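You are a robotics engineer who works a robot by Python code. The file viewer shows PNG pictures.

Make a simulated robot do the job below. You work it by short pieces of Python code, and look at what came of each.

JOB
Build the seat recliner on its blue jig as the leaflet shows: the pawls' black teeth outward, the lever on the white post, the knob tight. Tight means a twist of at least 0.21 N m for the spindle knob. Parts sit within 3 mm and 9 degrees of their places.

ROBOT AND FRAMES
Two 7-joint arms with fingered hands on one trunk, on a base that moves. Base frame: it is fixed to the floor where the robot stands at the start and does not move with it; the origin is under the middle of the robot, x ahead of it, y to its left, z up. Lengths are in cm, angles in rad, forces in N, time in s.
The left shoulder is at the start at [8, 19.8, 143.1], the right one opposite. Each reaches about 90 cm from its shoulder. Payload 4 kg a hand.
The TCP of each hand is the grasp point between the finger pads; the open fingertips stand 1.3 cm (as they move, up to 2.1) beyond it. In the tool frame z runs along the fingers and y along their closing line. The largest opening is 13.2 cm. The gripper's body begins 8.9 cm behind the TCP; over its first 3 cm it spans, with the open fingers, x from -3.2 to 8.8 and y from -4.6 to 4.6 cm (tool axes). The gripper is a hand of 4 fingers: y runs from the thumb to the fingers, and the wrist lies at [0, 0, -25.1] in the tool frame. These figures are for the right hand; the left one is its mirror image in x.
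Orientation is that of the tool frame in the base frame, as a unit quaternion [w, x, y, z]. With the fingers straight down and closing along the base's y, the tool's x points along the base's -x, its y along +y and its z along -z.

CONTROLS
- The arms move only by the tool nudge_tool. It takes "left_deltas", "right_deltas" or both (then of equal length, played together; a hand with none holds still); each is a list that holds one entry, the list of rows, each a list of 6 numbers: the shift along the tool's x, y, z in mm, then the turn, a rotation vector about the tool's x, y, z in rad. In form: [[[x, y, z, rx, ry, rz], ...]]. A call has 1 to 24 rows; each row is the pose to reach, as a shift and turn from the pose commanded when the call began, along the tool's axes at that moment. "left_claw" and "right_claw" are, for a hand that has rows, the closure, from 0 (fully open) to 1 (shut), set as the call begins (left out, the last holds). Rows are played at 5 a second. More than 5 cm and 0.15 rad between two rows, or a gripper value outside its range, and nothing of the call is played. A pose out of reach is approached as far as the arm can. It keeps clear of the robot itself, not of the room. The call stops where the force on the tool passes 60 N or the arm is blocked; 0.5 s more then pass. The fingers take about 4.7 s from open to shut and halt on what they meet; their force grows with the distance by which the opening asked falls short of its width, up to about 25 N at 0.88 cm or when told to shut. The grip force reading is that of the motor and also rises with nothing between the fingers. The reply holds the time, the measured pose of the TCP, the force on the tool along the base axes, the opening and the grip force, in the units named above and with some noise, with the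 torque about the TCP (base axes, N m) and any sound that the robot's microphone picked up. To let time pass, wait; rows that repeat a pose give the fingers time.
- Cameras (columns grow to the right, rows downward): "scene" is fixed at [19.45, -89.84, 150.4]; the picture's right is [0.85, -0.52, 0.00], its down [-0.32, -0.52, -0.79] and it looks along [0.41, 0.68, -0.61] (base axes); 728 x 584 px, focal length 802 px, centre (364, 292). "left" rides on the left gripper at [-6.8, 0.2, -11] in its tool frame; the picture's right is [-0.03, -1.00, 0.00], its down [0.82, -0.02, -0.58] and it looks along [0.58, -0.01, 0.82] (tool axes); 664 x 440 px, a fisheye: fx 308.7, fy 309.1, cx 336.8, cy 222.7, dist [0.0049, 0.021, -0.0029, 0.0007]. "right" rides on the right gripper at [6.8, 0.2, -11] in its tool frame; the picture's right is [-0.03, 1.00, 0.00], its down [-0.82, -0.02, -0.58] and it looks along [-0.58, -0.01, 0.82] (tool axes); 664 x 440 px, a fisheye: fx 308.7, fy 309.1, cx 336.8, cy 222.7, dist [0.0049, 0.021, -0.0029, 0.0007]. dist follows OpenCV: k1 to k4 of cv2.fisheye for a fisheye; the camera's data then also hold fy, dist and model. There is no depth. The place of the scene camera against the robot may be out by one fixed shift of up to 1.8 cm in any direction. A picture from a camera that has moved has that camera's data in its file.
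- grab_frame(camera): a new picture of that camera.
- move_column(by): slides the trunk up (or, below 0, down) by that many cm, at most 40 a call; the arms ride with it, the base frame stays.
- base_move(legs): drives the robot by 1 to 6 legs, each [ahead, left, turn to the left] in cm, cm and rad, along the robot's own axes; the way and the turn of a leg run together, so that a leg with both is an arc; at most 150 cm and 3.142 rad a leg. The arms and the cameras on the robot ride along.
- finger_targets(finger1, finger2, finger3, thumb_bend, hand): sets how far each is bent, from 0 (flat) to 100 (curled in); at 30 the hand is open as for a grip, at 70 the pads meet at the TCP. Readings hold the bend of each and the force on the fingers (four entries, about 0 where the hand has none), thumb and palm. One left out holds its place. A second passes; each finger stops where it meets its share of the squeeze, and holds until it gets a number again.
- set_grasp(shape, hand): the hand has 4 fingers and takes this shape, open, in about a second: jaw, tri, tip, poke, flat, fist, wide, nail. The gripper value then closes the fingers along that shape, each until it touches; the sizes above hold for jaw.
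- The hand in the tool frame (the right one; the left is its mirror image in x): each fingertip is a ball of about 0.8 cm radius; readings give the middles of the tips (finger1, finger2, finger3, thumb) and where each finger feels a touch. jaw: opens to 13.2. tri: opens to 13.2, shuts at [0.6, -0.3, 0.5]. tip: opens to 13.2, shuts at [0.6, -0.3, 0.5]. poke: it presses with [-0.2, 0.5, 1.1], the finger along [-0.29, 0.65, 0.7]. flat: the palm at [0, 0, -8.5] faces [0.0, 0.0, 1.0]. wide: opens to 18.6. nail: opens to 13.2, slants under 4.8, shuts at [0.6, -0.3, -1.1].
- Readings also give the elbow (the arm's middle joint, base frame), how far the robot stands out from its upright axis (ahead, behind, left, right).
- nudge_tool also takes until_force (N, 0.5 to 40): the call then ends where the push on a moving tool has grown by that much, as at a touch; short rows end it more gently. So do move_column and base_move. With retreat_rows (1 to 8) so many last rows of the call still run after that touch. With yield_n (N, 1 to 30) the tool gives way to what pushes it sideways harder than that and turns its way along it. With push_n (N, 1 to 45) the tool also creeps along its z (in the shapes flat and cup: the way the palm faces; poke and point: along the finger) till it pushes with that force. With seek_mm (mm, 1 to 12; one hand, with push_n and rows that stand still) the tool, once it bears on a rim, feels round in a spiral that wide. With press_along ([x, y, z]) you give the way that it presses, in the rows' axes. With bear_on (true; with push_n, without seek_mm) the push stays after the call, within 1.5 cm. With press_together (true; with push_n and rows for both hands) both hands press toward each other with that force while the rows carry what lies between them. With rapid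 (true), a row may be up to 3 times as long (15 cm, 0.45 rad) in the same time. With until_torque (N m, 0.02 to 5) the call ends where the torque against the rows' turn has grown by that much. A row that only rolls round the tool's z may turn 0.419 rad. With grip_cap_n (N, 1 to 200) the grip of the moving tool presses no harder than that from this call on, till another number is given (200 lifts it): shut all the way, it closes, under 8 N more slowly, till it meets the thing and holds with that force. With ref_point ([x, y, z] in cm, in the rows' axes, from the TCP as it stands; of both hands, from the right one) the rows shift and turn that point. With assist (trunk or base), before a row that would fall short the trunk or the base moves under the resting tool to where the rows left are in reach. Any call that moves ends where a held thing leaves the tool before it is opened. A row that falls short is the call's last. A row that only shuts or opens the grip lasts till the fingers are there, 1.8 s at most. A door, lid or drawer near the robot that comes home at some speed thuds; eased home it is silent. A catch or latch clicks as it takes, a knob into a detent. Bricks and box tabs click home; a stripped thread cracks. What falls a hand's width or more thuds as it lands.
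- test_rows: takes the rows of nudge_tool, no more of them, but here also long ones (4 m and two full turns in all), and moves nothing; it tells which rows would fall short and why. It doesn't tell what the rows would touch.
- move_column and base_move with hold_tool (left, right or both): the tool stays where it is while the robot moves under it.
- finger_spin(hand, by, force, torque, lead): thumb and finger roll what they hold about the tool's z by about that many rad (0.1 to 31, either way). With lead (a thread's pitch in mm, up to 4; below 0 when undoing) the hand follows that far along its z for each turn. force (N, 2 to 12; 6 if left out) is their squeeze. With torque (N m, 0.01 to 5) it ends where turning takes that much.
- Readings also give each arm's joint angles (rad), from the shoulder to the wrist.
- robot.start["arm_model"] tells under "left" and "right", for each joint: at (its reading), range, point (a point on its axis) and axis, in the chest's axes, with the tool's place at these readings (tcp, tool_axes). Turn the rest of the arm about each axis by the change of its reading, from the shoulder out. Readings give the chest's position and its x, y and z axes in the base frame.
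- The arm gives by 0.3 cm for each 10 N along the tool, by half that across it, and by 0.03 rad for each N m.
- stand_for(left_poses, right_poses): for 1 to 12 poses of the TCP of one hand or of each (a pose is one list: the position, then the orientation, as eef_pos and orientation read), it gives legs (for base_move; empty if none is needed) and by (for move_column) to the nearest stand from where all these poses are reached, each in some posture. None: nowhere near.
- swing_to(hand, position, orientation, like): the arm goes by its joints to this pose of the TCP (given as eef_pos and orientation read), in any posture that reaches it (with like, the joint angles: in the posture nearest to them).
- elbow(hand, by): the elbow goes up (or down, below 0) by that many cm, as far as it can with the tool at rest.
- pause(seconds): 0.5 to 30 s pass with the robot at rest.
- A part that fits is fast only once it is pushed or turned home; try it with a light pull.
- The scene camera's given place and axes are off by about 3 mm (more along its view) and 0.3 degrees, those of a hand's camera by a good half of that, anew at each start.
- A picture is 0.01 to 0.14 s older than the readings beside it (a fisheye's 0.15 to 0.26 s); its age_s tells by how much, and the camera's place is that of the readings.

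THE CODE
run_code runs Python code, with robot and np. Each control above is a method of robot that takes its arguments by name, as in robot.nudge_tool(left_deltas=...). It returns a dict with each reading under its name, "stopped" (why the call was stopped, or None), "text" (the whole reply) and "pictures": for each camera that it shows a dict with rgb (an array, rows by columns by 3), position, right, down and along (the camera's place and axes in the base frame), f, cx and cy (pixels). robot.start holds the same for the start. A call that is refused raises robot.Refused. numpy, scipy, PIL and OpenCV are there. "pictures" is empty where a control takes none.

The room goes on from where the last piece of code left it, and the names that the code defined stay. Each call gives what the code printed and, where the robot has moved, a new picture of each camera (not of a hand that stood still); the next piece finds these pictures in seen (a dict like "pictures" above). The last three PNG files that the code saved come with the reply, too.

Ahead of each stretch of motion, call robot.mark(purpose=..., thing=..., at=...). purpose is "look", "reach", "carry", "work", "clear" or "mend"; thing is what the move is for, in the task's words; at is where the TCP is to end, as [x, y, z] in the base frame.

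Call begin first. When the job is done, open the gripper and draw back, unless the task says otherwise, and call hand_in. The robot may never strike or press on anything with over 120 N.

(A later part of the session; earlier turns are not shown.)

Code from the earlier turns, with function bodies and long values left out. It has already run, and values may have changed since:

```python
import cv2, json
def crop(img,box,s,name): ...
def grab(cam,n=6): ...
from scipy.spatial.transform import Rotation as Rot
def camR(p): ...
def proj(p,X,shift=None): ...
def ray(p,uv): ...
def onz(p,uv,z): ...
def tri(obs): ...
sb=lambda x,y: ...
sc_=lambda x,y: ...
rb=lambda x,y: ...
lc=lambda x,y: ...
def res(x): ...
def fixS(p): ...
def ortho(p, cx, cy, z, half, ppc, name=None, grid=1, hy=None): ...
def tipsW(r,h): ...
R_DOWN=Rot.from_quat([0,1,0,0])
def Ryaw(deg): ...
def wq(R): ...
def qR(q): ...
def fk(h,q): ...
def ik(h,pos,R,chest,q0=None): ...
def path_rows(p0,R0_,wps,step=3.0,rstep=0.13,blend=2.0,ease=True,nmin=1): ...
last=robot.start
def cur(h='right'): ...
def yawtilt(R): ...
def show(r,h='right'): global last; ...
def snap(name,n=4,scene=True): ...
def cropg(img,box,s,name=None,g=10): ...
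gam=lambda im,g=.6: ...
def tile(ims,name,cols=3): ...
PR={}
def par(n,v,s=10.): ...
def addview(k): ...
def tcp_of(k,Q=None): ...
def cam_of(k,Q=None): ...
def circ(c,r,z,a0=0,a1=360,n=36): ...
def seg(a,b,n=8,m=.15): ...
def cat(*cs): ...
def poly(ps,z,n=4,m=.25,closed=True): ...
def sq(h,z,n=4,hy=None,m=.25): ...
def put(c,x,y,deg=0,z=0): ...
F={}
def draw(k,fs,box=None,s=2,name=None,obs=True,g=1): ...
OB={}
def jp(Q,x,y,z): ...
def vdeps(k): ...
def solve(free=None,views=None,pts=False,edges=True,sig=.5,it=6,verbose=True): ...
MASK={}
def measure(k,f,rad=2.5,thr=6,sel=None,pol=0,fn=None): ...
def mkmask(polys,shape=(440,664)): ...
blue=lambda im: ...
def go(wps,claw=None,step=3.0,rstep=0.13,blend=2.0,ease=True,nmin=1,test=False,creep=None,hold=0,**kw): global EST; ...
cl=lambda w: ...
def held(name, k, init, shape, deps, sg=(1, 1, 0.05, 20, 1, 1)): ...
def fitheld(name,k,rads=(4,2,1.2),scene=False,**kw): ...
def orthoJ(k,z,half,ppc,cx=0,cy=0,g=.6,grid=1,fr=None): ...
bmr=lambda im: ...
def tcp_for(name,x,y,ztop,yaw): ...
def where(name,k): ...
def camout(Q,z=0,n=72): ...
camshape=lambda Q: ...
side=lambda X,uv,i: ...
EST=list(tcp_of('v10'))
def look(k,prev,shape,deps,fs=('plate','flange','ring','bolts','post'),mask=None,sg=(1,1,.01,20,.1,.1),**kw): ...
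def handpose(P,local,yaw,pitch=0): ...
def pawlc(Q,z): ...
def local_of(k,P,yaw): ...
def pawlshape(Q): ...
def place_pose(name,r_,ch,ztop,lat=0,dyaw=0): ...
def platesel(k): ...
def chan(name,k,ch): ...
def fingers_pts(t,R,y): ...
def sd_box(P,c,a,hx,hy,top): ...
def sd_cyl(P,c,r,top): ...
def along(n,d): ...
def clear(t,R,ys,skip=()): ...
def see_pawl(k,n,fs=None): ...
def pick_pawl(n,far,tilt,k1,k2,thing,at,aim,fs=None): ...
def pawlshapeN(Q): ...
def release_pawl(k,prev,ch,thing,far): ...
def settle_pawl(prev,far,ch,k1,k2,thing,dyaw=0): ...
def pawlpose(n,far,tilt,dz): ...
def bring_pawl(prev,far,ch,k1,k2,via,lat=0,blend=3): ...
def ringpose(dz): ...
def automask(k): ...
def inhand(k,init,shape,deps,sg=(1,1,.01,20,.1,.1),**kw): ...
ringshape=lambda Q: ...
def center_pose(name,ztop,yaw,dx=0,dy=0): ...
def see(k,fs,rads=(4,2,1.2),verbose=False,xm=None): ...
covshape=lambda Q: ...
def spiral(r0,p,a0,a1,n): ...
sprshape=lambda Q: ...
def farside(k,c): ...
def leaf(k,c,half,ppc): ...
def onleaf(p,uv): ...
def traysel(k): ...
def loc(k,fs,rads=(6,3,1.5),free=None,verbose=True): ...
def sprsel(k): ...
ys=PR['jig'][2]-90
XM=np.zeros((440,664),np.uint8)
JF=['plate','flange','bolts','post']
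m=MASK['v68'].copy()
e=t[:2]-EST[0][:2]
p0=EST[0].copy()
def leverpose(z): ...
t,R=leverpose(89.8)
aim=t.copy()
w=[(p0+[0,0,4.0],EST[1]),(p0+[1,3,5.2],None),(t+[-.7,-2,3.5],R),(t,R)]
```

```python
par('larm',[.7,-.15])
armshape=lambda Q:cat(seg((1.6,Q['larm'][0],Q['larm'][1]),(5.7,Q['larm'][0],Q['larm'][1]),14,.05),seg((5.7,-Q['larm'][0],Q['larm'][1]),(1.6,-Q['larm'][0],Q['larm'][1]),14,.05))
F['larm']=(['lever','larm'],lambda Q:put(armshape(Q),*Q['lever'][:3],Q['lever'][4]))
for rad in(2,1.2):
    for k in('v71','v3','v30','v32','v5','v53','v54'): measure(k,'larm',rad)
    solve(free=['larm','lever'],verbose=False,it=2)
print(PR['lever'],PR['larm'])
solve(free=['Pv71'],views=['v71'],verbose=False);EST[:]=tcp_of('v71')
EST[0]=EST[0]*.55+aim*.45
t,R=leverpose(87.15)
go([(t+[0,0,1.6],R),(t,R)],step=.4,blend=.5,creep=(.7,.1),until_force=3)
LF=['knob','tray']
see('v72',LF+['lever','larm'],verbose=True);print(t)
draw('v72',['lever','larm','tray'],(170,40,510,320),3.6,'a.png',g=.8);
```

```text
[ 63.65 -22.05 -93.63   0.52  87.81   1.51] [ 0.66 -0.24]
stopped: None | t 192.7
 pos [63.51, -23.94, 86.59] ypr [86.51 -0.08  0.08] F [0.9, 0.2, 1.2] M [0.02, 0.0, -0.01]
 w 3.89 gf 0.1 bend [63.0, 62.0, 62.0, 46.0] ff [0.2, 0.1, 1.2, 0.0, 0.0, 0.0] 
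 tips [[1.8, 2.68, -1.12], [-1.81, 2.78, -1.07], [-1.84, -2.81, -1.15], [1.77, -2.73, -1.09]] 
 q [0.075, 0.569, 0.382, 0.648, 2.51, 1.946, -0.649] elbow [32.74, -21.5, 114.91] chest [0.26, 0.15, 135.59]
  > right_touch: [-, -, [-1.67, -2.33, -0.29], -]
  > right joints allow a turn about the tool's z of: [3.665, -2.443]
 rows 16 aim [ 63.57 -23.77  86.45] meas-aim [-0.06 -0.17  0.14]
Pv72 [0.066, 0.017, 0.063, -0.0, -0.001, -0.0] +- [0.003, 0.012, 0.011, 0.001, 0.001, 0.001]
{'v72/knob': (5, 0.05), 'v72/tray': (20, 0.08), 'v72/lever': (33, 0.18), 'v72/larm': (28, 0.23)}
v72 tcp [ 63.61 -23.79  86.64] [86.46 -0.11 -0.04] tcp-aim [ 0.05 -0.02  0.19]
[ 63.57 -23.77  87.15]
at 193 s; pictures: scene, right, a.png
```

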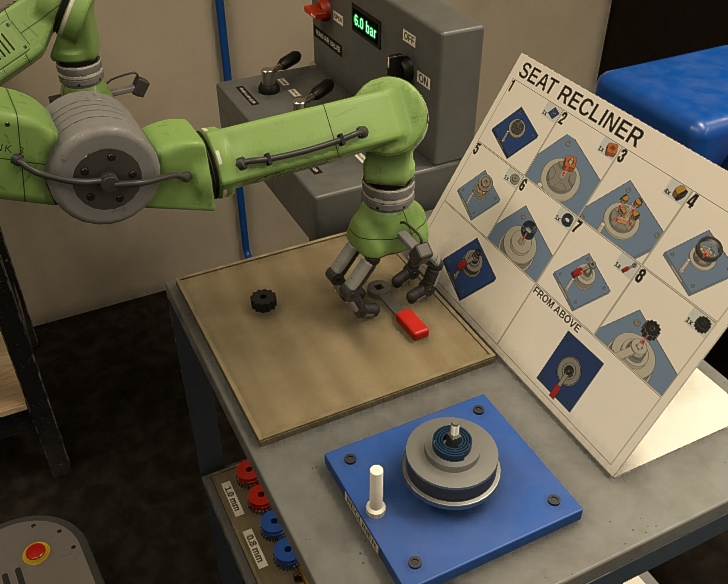

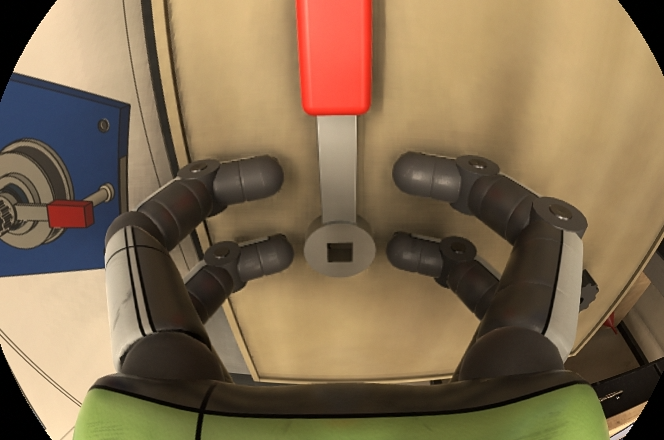

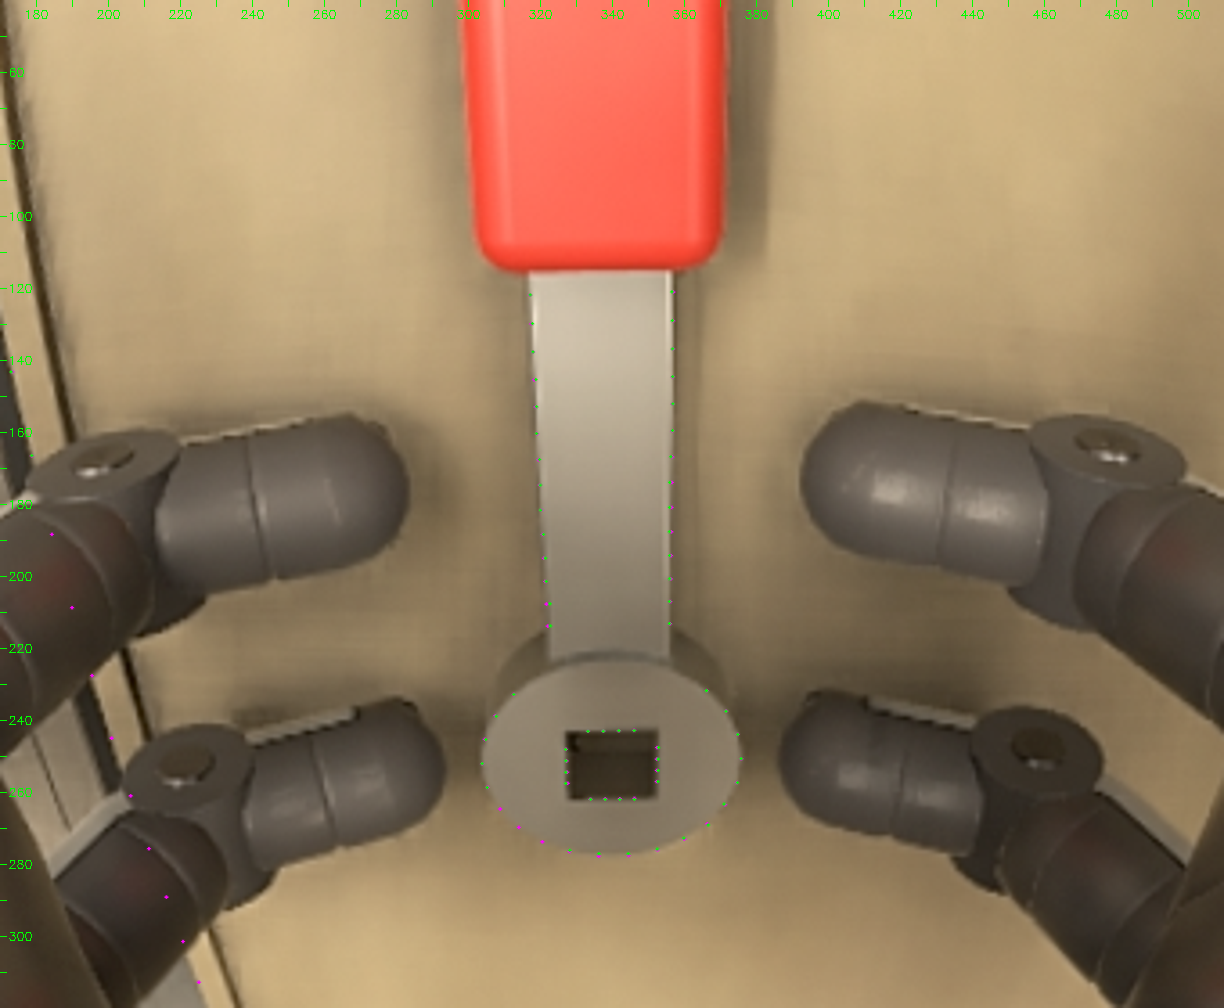

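```python
go([],claw=1,hold=8,grip_cap_n=9)
see('v73',LF)
levshape=lambda Q:cat(sq(Q['lever'][3],0,8,m=.12),circ((0,0),Q['lever'][5],0,40,320,36),armshape(Q))
inhand('v73',local_of('v73',PR['lever'][[0,1,4]],PR['lever'][2]),levshape,['lever','larm'],sg=(1,1,.03,5,.3,.3),rads=(3,2,1.2))
if np.sort(np.array(last['right_finger forces'])[[0,1,2,4]])[0]>1:
    robot.mark(purpose='carry',thing='lever',at=[51.2,-51.35,93.4])
    EST[0]=EST[0]+[0,0,-.15]
    go([(EST[0]+[0,0,2.0],EST[1])],step=.7);aim=EST[0].copy()
    see('v74',LF)
    inhand('v74','hv73',levshape,['lever','larm'],sg=(1,1,.1,5,4,3),rads=(3,2,1.2),scene=True)
    tile([draw(k,['h'+k],(270,0,410,290),3.6,g=.8) for k in('v73','v74')],'a.png');draw('v74_s',['hv74'],(320,230,450,350),8,'b.png',g=.7)
```

```text
stopped: None | t 196.5
 pos [63.52, -23.92, 86.45] ypr [86.51 -0.08  0.08] F [0.6, 0.9, 1.5] M [0.0, -0.02, -0.02]
 w 1.91 gf 9.3 bend [74.0, 69.0, 68.0, 56.0] ff [6.1, 6.2, 7.5, 0.0, 5.0, 0.0] 
 tips [[1.79, 1.12, -1.25], [-1.83, 2.0, -1.12], [-1.77, -2.1, -1.21], [1.81, -1.57, -1.18]] 
 q [0.075, 0.569, 0.38, 0.646, 2.512, 1.944, -0.648] elbow [32.74, -21.5, 114.91] chest [0.27, 0.15, 135.59]
  > left_mean force: [-0.2, -0.12, -0.1]
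  > right_mean force: [-0.11, 0.14, 0.76]
  > right_touch: [[1.86, 0.46, -1.07], [-1.79, 1.55, -1.08], [-1.82, -1.6, -1.09], [1.86, -0.92, -0.99]]
  > right joints allow a turn about the tool's z of: [3.665, -2.443]
 rows 8 aim [ 63.61 -23.79  86.64] meas-aim [-0.09 -0.13 -0.19]
v73 tcp [ 63.58 -23.78  86.54] [86.51 -0.07  0.07] tcp-aim [-0.03  0.01 -0.1 ]
hv73 [1.691, 0.022, 1.262, 181.906, -0.03, 0.101]
in jig frame [8.025, 30.281, 87.807] yaw -86.3 tilt [0.04 0.03]
stopped: None | t 197.9
 pos [63.42, -23.91, 88.52] ypr [86.6  -0.16  0.17] F [-0.1, 0.0, -0.9] M [0.03, 0.05, -0.02]
 w 1.84 gf 8.9 bend [74.0, 69.0, 68.0, 56.0] ff [5.4, 6.0, 6.9, 0.1, 5.1, 0.0] 
 tips [[1.79, 1.01, -1.17], [-1.83, 2.0, -1.12], [-1.77, -2.1, -1.21], [1.81, -1.57, -1.18]] 
 q [0.077, 0.539, 0.447, 0.667, 2.468, 2.028, -0.693] elbow [32.6, -21.7, 115.08] chest [0.29, 0.13, 135.58]
  > right_touch: [[1.81, 0.58, -0.93], [-1.81, 1.35, -1.2], [-1.81, -1.62, -1.11], [1.89, -0.89, -0.93]]
  > right joints allow a turn about the tool's z of: [3.665, -2.443]
 rows 5 aim [ 63.58 -23.78  88.39] meas-aim [-0.16 -0.13  0.13]
v74 tcp [ 63.53 -23.77  88.5 ] [86.55 -0.21  0.05] tcp-aim [-0.05  0.01  0.11]
hv74 [1.662, 0.017, 1.328, 182.434, 1.157, -0.076]
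in jig frame [7.974, 30.254, 89.835] yaw -85.73 tilt [ 1.37 -0.11]
at 198 s; pictures: scene, right, a.png, b.png
```

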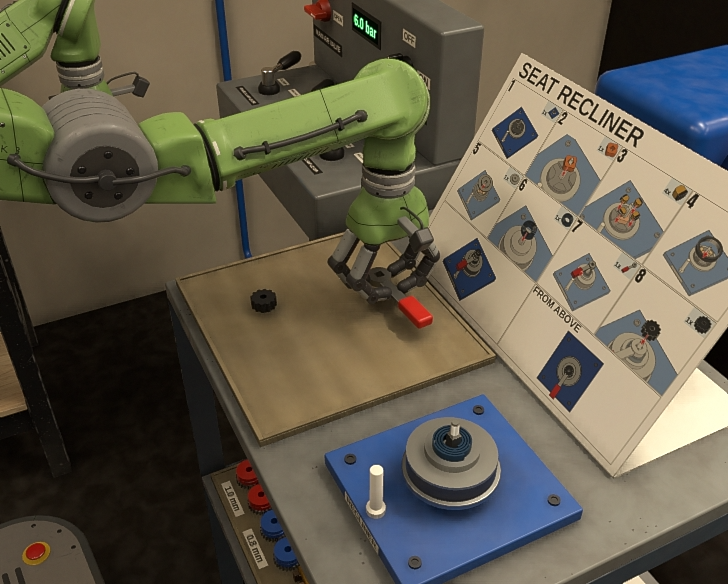

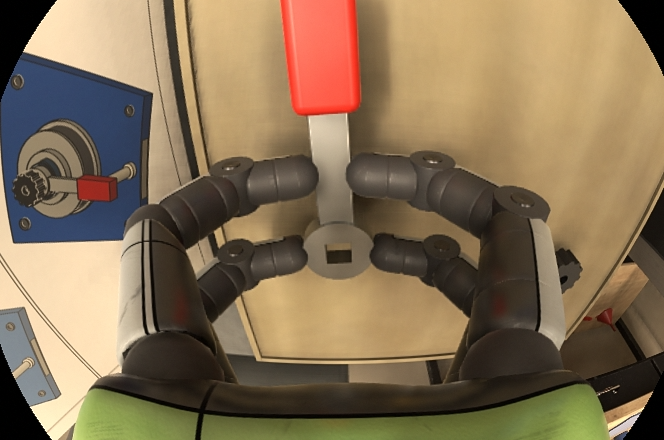

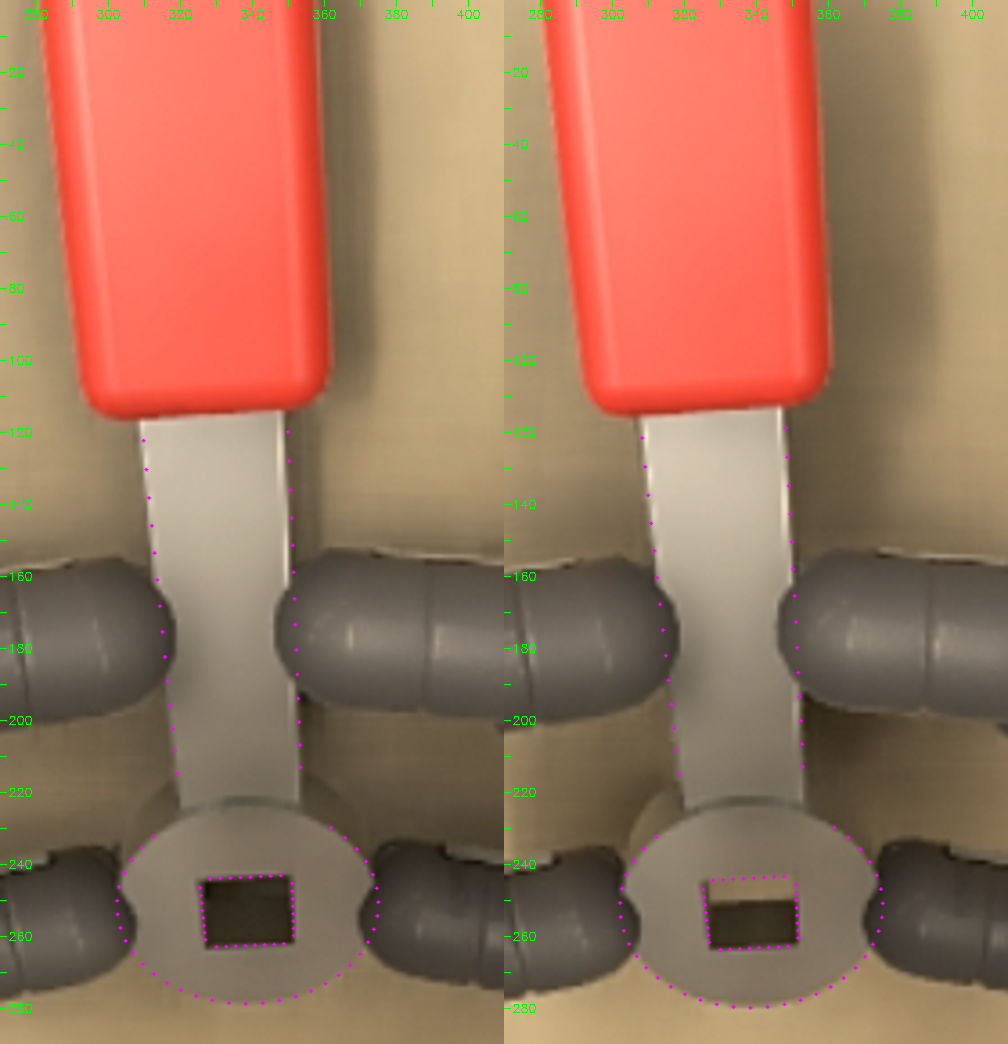

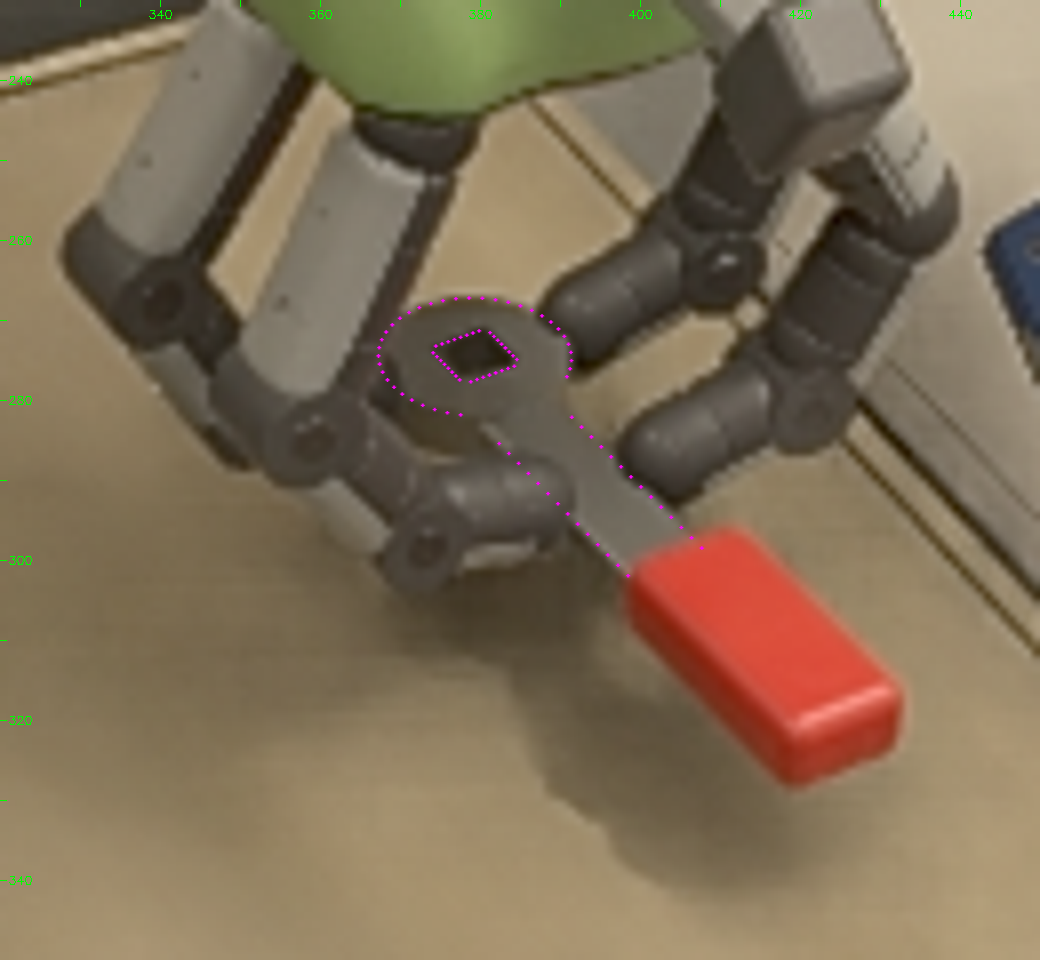

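```python
yl=PR['jig'][2]+180
PR['hv74'][5]=0;PR['hv74'][4]=1.0
EST[0]=(EST[0]+aim)/2
t,R=center_pose('hv74',97.45,yl);p0=EST[0].copy();aim=t.copy();print(t,yawtilt(R))
w=[(p0+[-1.5,-3.5,7.5],None),(t+[.8,2,1.8],R),(t+[0,0,.9],R),(t,R)]
go(w,step=2.0,blend=3)
XM=np.zeros((440,664),np.uint8);XM[:285,275:380]=1
see('v75',JF+['tray'],verbose=True,xm=XM)
inhand('v75','hv74',levshape,['lever','larm'],sg=(1,1,.03,5,1,.5),rads=(3,2,1.2))
t,R=center_pose('hv75',95.6,yl);e=t[:2]-EST[0][:2];print(e,yawtilt(R))
```

```text
[ 51.21 -51.3   96.15] [-7.72  1.   -0.04]
stopped: None | t 202.4
 pos [51.13, -51.34, 96.37] ypr [-7.91  0.88 -0.52] F [0.2, 0.8, -0.5] M [-0.02, -0.03, -0.02]
 w 1.83 gf 8.8 bend [74.0, 69.0, 68.0, 56.0] ff [5.8, 6.3, 7.4, 0.0, 3.8, 0.0] 
 tips [[1.79, 1.01, -1.17], [-1.83, 2.0, -1.12], [-1.77, -2.1, -1.21], [1.81, -1.57, -1.18]] 
 q [0.625, 0.442, 0.588, 0.883, 2.159, 2.478, 0.113] elbow [27.06, -33.46, 115.06] chest [0.31, -0.2, 135.63]
  > right_touch: [[1.9, 0.47, -0.93], [-1.77, 1.47, -1.24], [-1.81, -1.6, -1.2], [1.92, -0.91, -0.99]]
  > right joints allow a turn about the tool's z of: [2.967, -3.316]
 rows 20 aim [ 51.21 -51.3   96.15] meas-aim [-0.08 -0.04  0.22]
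Pv75 [-0.064, -0.006, -0.007, 0.001, -0.001, 0.0] +- [0.012, 0.011, 0.017, 0.001, 0.001, 0.001]
{'v75/plate': (19, 0.2), 'v75/flange': (4, 0.37), 'v75/bolts': (24, 0.19), 'v75/tray': (19, 0.37)}
v75 tcp [ 51.1  -51.25  96.41] [-7.95  0.87 -0.5 ] tcp-aim [-0.11  0.05  0.26]
hv75 [1.654, 0.022, 1.34, 182.427, 2.367, 0.139]
in jig frame [-0.125, 0.052, 97.721] yaw 179.79 tilt [1.48 0.6 ]
[ 0.09 -0.05] [-7.71  2.37  0.04]
at 202 s; pictures: scene, right, a.png
```

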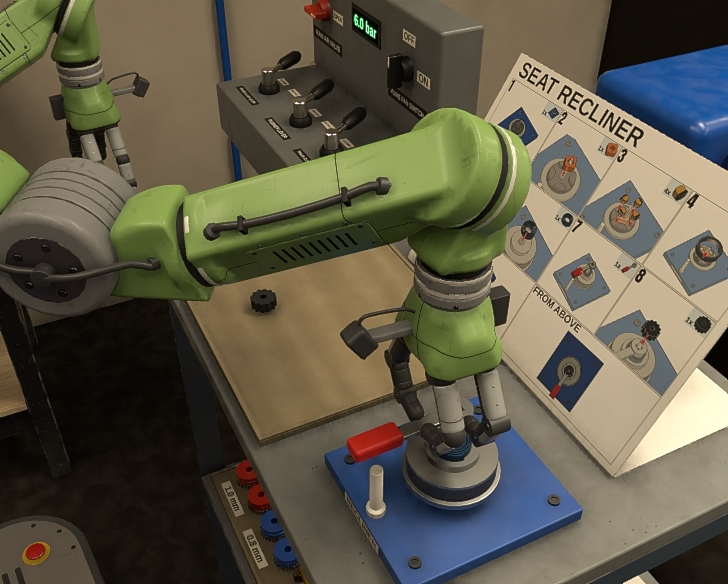

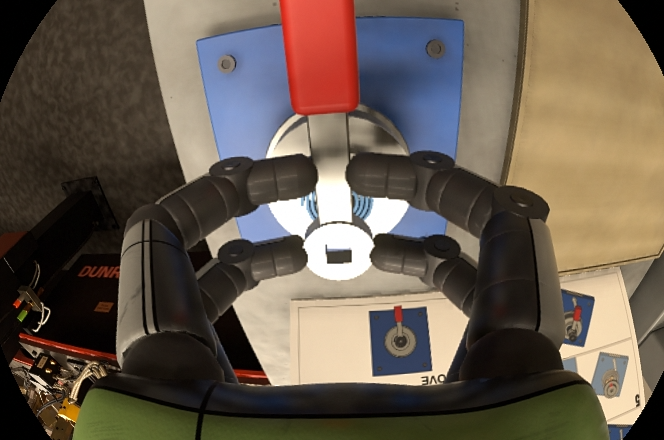

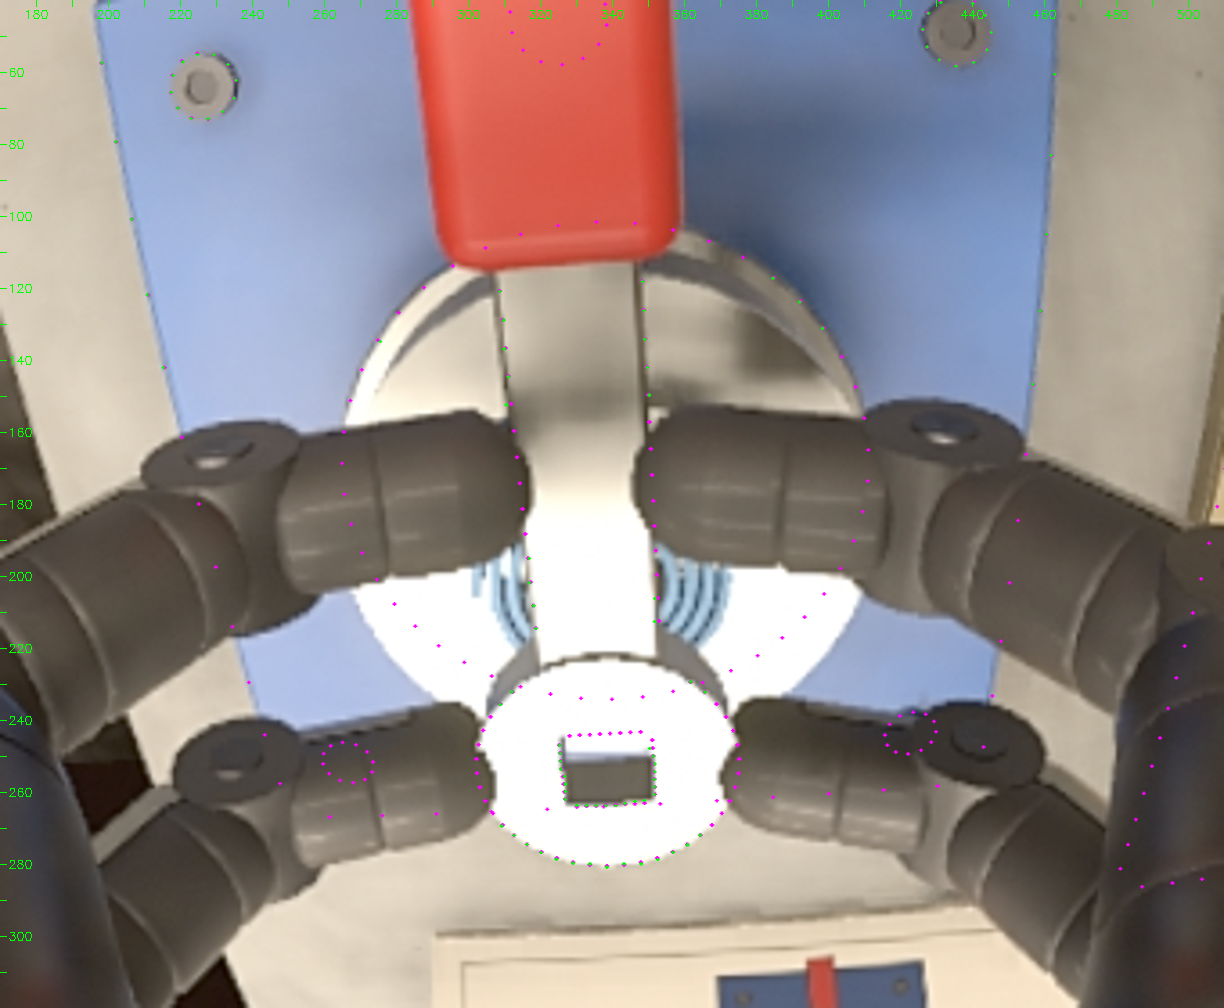

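```python
PR['hv75'][4]=2.0
t,R=center_pose('hv75',95.6,yl);t[:2]=EST[0][:2]+(t[:2]-EST[0][:2])*.5
R=Rot.concatenate([R,Rot.from_euler('ZYX',[-7.75,2.0,-.4],degrees=True)*R_DOWN]).mean()
r=go([([t[0],t[1],EST[0][2]-.45],R),(t,R)],step=.25,blend=.1,until_force=4)
see('v76',JF+['tray'],xm=XM)
measure_=MASK['v76'];MASK['v76']=MASK['v76']*0;measure('v76','sptop',1.5);MASK['v76']=measure_
solve(free=['Pv76'],views=['v76'],it=2);EST[:]=tcp_of('v76')
inhand('v76','hv75',levshape,['lever','larm'],sg=(1,1,.03,5,.3,.3),rads=(2,1.2))
draw('v76',['hv76','sptop'],(280,195,400,305),8,'a.png');
```

```text
stopped: None | t 205.6
 pos [51.11, -51.48, 94.32] ypr [-7.56  1.74  0.23] F [-0.3, 1.2, -1.0] M [0.0, 0.0, 0.0]
 w 1.83 gf 9.4 bend [74.0, 69.0, 68.0, 56.0] ff [5.9, 6.4, 7.4, 0.0, 4.1, 0.0] 
 tips [[1.79, 1.01, -1.17], [-1.83, 2.0, -1.12], [-1.77, -2.1, -1.21], [1.81, -1.57, -1.18]] 
 q [0.628, 0.473, 0.515, 0.871, 2.211, 2.41, 0.152] elbow [27.18, -33.74, 114.45] chest [0.3, -0.21, 135.63]
  > right_touch: [[1.88, 0.52, -0.9], [-1.83, 1.36, -1.22], [-1.75, -1.53, -1.18], [1.8, -0.94, -0.99]]
  > right joints allow a turn about the tool's z of: [2.967, -3.316]
 rows 11 aim [ 51.15 -51.27  94.32] meas-aim [-0.04 -0.21  0.  ]
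v76 tcp [ 51.18 -51.48  94.33] [-7.58  1.54  0.36] tcp-aim [ 0.03 -0.21  0.01]
Pv76 [0.059, -0.074, 0.007, 0.003, -0.004, -0.001] +- [0.009, 0.008, 0.012, 0.001, 0.001, 0.001]
{'v76/plate': (20, 0.28), 'v76/flange': (2, 0.35), 'v76/bolts': (24, 0.27), 'v76/tray': (20, 0.38), 'v76/sptop': (9, 0.84)}
hv76 [1.65, 0.022, 1.353, 182.484, 2.044, 0.224]
in jig frame [-0.02, -0.179, 95.636] yaw 180.18 tilt [ 0.56 -0.18]
at 206 s; pictures: scene, right, a.png
```

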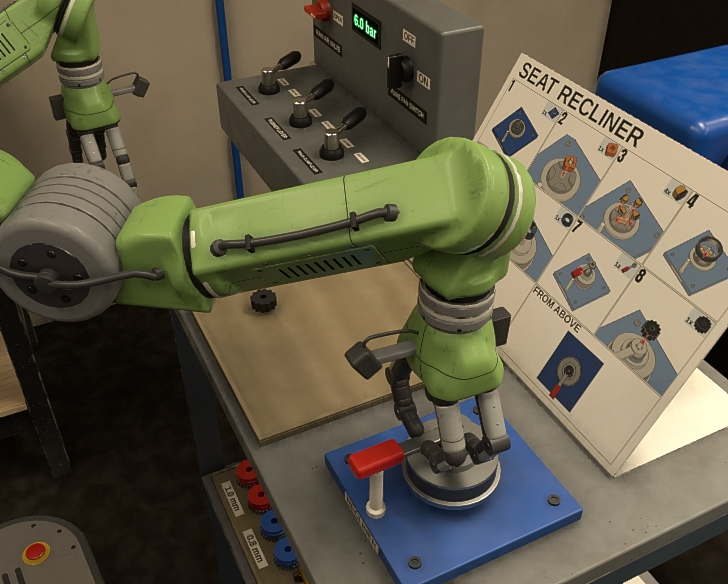

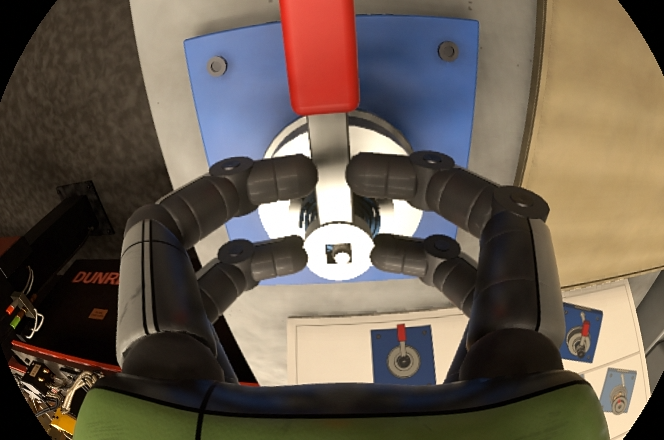

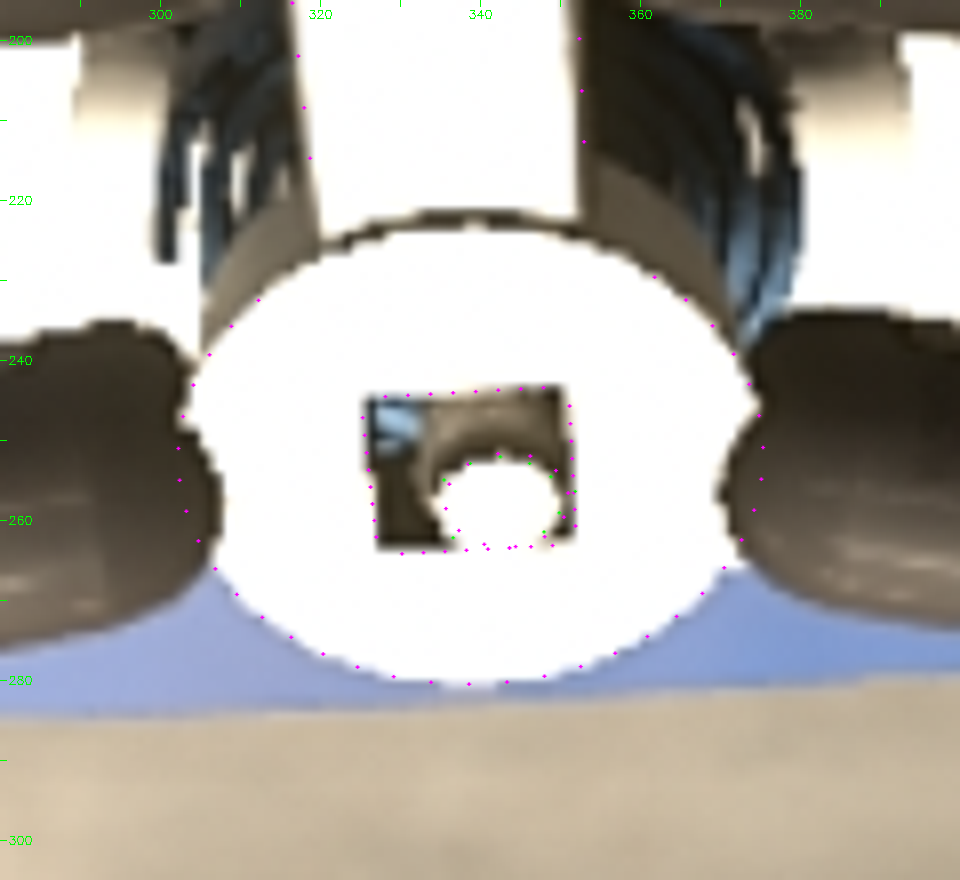

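```python
import inspect
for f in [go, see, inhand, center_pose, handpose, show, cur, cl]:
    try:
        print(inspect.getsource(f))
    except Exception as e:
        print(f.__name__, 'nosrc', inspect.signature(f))
print(EST[0], yawtilt(EST[1]))
print(PR)
```

```text
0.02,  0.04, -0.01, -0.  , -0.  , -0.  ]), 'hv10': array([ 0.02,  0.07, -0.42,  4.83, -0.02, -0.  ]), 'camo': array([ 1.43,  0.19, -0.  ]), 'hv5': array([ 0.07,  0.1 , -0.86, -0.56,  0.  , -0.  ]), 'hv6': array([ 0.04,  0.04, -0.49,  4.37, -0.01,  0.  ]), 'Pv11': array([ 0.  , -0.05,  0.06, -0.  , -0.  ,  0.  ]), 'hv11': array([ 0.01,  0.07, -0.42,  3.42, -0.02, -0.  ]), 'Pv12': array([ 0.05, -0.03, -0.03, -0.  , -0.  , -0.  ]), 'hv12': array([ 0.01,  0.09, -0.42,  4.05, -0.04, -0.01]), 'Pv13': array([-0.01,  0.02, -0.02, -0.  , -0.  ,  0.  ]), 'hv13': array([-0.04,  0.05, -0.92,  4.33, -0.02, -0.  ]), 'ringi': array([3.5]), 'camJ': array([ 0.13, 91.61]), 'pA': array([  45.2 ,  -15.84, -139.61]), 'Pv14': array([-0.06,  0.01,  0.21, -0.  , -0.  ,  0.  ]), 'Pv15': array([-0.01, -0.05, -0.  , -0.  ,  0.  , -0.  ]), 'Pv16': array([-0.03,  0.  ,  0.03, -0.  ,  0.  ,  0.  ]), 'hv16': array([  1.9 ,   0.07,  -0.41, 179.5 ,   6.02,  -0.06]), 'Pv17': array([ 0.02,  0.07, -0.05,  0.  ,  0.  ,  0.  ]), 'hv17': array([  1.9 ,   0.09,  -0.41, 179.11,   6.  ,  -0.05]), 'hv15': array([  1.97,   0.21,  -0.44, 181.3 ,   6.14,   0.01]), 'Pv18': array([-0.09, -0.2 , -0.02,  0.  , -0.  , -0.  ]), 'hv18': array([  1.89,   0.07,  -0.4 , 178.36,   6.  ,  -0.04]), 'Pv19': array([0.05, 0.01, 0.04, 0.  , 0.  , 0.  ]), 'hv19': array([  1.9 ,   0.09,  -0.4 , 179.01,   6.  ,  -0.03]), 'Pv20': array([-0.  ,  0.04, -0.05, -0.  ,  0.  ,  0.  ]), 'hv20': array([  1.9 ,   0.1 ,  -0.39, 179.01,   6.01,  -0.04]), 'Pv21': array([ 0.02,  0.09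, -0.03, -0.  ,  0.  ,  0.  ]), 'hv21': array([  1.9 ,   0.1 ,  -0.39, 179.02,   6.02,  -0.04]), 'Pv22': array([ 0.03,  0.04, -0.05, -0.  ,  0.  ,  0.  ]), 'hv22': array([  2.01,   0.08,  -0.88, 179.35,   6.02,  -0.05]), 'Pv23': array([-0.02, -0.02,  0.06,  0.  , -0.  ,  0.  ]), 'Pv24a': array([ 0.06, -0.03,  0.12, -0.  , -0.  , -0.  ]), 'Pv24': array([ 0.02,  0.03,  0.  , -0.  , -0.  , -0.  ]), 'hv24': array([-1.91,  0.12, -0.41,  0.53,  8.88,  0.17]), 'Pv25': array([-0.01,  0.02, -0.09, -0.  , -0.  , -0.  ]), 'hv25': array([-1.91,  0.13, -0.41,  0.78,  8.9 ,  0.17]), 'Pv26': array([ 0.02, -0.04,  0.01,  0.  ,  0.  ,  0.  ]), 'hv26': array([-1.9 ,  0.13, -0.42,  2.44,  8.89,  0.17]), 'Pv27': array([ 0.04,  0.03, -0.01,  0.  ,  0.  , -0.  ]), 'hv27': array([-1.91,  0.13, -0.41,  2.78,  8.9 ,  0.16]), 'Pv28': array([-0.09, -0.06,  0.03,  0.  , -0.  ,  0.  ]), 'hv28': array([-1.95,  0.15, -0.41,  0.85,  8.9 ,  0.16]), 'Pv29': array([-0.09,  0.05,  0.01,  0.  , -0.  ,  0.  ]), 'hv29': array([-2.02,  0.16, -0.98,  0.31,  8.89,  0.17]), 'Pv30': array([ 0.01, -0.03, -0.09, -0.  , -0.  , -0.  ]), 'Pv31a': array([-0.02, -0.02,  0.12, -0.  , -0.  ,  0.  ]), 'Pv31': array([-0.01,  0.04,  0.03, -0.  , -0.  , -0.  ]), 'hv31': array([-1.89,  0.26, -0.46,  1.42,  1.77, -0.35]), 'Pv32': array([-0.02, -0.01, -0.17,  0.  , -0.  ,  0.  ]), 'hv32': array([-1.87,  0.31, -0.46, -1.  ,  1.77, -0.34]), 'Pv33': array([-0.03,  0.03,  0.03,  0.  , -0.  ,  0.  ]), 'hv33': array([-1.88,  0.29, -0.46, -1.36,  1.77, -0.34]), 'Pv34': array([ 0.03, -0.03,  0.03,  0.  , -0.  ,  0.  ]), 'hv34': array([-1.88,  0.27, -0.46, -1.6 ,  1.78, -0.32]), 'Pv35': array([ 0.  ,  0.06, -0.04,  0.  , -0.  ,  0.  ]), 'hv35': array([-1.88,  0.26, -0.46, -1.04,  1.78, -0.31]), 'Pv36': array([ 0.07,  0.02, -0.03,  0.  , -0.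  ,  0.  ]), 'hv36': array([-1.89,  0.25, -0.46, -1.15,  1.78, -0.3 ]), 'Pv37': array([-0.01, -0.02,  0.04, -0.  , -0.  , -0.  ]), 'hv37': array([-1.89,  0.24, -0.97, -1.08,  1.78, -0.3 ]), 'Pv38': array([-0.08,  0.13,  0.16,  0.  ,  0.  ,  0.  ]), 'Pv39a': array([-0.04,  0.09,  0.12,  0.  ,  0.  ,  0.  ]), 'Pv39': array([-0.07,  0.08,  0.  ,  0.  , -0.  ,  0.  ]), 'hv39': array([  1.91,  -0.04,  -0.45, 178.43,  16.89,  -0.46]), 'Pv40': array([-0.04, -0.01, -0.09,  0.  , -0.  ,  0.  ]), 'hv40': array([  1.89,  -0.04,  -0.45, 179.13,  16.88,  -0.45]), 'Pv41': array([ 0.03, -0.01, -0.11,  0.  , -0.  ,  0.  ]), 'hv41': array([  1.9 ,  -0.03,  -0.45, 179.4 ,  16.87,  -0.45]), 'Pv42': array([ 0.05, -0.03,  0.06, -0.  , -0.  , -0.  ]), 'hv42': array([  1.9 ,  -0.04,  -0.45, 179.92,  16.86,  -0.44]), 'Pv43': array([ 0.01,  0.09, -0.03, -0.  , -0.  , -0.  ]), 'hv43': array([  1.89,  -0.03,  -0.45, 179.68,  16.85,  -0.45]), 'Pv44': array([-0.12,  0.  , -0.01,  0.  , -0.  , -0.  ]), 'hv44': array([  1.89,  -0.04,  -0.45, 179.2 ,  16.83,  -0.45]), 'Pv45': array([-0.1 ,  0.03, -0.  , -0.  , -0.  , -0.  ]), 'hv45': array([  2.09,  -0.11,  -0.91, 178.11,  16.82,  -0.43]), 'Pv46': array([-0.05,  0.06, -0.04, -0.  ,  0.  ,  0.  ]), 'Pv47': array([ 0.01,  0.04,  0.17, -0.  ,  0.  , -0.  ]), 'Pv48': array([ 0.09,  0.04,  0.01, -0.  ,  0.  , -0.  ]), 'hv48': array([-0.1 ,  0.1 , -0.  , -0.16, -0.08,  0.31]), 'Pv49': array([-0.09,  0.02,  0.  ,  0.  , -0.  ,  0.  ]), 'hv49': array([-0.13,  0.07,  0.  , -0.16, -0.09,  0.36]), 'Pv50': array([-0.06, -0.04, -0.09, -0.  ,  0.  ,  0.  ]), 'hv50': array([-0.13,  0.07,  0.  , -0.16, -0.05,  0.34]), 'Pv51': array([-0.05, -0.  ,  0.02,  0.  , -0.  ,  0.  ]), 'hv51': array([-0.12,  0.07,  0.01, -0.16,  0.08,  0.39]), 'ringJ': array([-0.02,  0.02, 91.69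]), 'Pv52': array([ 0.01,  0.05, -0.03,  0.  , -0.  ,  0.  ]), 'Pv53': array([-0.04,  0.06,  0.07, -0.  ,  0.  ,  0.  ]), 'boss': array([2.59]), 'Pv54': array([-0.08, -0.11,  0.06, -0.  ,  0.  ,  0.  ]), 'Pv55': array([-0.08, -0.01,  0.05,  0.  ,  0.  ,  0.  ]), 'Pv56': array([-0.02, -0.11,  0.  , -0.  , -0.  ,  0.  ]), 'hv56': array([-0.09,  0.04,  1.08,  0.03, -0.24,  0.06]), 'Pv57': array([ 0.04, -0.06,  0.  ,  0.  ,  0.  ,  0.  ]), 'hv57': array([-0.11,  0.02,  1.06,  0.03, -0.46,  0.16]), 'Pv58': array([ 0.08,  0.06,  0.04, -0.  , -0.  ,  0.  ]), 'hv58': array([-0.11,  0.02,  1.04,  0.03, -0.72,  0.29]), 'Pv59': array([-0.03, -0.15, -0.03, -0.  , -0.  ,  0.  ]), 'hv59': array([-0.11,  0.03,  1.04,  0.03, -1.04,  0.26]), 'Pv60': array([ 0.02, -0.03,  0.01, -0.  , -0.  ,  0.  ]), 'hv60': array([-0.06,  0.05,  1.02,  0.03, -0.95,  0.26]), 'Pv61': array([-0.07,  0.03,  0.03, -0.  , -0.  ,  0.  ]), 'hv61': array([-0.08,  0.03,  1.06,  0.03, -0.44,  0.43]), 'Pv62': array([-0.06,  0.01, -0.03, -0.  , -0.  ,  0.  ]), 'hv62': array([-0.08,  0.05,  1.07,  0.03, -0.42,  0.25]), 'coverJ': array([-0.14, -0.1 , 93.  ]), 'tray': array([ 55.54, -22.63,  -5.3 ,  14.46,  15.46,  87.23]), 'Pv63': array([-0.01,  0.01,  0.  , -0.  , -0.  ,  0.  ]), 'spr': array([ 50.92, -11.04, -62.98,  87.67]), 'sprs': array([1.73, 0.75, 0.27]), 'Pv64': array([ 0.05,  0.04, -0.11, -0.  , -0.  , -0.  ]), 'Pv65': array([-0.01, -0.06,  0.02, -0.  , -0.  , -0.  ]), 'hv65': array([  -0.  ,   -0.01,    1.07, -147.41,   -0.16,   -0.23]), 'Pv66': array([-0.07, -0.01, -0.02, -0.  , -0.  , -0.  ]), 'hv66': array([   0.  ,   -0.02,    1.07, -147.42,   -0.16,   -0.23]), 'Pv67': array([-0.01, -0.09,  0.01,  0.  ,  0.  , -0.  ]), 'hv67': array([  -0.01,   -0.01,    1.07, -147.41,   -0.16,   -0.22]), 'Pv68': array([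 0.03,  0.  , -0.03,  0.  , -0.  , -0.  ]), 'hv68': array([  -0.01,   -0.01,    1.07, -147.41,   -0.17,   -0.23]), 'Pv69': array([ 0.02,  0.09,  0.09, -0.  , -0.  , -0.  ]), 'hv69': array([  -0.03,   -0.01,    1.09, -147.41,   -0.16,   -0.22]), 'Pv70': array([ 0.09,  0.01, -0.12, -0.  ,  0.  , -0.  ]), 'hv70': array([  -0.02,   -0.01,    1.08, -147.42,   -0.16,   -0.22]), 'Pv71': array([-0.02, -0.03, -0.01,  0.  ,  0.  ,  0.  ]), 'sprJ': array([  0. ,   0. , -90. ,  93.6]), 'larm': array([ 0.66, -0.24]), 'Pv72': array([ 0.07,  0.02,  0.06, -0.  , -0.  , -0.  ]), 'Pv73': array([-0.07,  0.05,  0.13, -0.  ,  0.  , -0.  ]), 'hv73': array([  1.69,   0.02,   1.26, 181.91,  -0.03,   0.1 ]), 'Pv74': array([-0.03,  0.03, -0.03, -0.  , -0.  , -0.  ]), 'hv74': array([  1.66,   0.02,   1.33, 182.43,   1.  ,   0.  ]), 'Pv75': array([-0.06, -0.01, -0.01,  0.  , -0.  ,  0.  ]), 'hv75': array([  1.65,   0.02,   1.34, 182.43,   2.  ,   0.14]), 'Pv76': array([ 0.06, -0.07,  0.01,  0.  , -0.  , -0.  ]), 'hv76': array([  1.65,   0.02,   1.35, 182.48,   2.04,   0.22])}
at 206 s; pictures: none, as the robot has not moved
```

```python
print(EST[0], yawtilt(EST[1]))
cp=center_pose('hv76',95.45,yl); print(cp[0], yawtilt(cp[1]))
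print({k:v for k,v in last.items() if k not in ('pictures','text')})
```

```text
<lambda> (w)
[ 51.17 -51.47  94.33] [-7.58  1.5   0.34]
[ 51.2  -51.3   94.16] [-7.76  2.05  0.14]
{'stopped': None, 'time_s': 205.6, 'left_eef_pos': [41.88, 20.07, 89.99], 'left_orientation': [-0.001, 0.0, 1.0, 0.001], 'left_force': [1.0, -0.6, 1.5], 'left_moment': [-0.03, 0.0, -0.03], 'left_width': 13.18, 'left_gripper_force': 0.0, 'left_shape': 'jaw', 'left_bend': [30.0, 30.0, 30.0, 30.0], 'left_finger forces': [0.1, 0.0, 0.0, 0.1, 0.1, 0.1], 'left_fingertips': [[-1.79, 7.43, 0.46], [1.76, 7.44, 0.49], [1.76, -7.33, 0.51], [-1.77, -7.37, 0.58]], 'left_joint angles': [0.01, -0.363, 0.792, 1.557, 2.051, 2.632, -2.672], 'left_elbow': [12.33, 19.75, 106.22], 'right_eef_pos': [51.11, -51.48, 94.32], 'right_orientation': [-0.015, 0.066, 0.998, 0.003], 'right_force': [-0.3, 1.2, -1.0], 'right_moment': [0.0, 0.0, 0.0], 'right_width': 1.83, 'right_gripper_force': 9.4, 'right_shape': 'nail', 'right_bend': [74.0, 69.0, 68.0, 56.0], 'right_finger forces': [5.9, 6.4, 7.4, 0.0, 4.1, 0.0], 'right_fingertips': [[1.79, 1.01, -1.17], [-1.83, 2.0, -1.12], [-1.77, -2.1, -1.21], [1.81, -1.57, -1.18]], 'right_touch': [[1.88, 0.52, -0.9], [-1.83, 1.36, -1.22], [-1.75, -1.53, -1.18], [1.8, -0.94, -0.99]], 'right_joint angles': [0.628, 0.473, 0.515, 0.871, 2.211, 2.41, 0.152], 'right_elbow': [27.18, -33.74, 114.45], "right joints allow a turn about the tool's z of": [2.967, -3.316], 'trunk travel left (down, up)': [-76.6, 7.4], 'robot x, y, heading': [-0.17, 0.02, 0.002], 'stands out': [57.1, 27.5, 28.3, 58.9], 'chest position': [0.3, -0.21, 135.63], 'chest axes': [[1.0, 0.0, -0.0022], [0.0, 1.0, 0.0011], [0.0022, -0.0011, 1.0]]}
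at 206 s; pictures: none, as the robot has not moved
```

```python
robot.mark(purpose='carry',thing='lever',at=[51.2,-51.32,93.15])
p=EST[0]+np.array([0.02,0.12,-0.15])
r=go([(p,None)],step=0.1,nmin=3,until_force=6); show(r)
see('v77',['plate','flange','bolts'],xm=XM)
inhand('v77','hv76',levshape,['lever','larm'])
```

```text
stopped: None | t 206.9
 pos [51.05, -51.21, 93.99] ypr [-7.56  1.74  0.23] F [-0.9, -0.2, -0.7] M [-0.01, -0.05, 0.02]
 w 1.82 gf 9.0 bend [74.0, 68.0, 68.0, 56.0] ff [6.2, 6.1, 7.1, 0.1, 3.9, 0.0] 
 tips [[1.79, 1.01, -1.17], [-1.78, 2.04, -1.1], [-1.77, -2.1, -1.21], [1.81, -1.57, -1.18]] 
 q [0.625, 0.469, 0.51, 0.874, 2.217, 2.403, 0.161] elbow [27.13, -33.5, 114.18] chest [0.3, -0.21, 135.63]
  > right_touch: [[1.93, 0.5, -0.84], [-1.79, 1.42, -1.01], [-1.8, -1.5, -1.22], [1.87, -0.86, -0.95]]
  > right joints allow a turn about the tool's z of: [2.967, -3.316]
 rows 4 aim [ 51.19 -51.35  94.18] meas-aim [-0.14  0.14 -0.19]
stopped: None | t 206.9
 pos [51.05, -51.21, 93.99] ypr [-7.56  1.74  0.23] F [-0.9, -0.2, -0.7] M [-0.01, -0.05, 0.02]
 w 1.82 gf 9.0 bend [74.0, 68.0, 68.0, 56.0] ff [6.2, 6.1, 7.1, 0.1, 3.9, 0.0] 
 tips [[1.79, 1.01, -1.17], [-1.78, 2.04, -1.1], [-1.77, -2.1, -1.21], [1.81, -1.57, -1.18]] 
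 q [0.625, 0.469, 0.51, 0.874, 2.217, 2.403, 0.161] elbow [27.13, -33.5, 114.18] chest [0.3, -0.21, 135.63]
  > right_touch: [[1.93, 0.5, -0.84], [-1.79, 1.42, -1.01], [-1.8, -1.5, -1.22], [1.87, -0.86, -0.95]]
  > right joints allow a turn about the tool's z of: [2.967, -3.316]
v77 tcp [ 51.22 -51.21  94.06] [-7.49  1.69  0.14] tcp-aim [ 0.03  0.15 -0.11]
hv77 [1.628, 0.033, 1.35, 183.048, 2.013, 0.238]
in jig frame [-0.014, 0.113, 95.364] yaw 180.84 tilt [0.33 0.01]
at 207 s; pictures: scene, a.png
```

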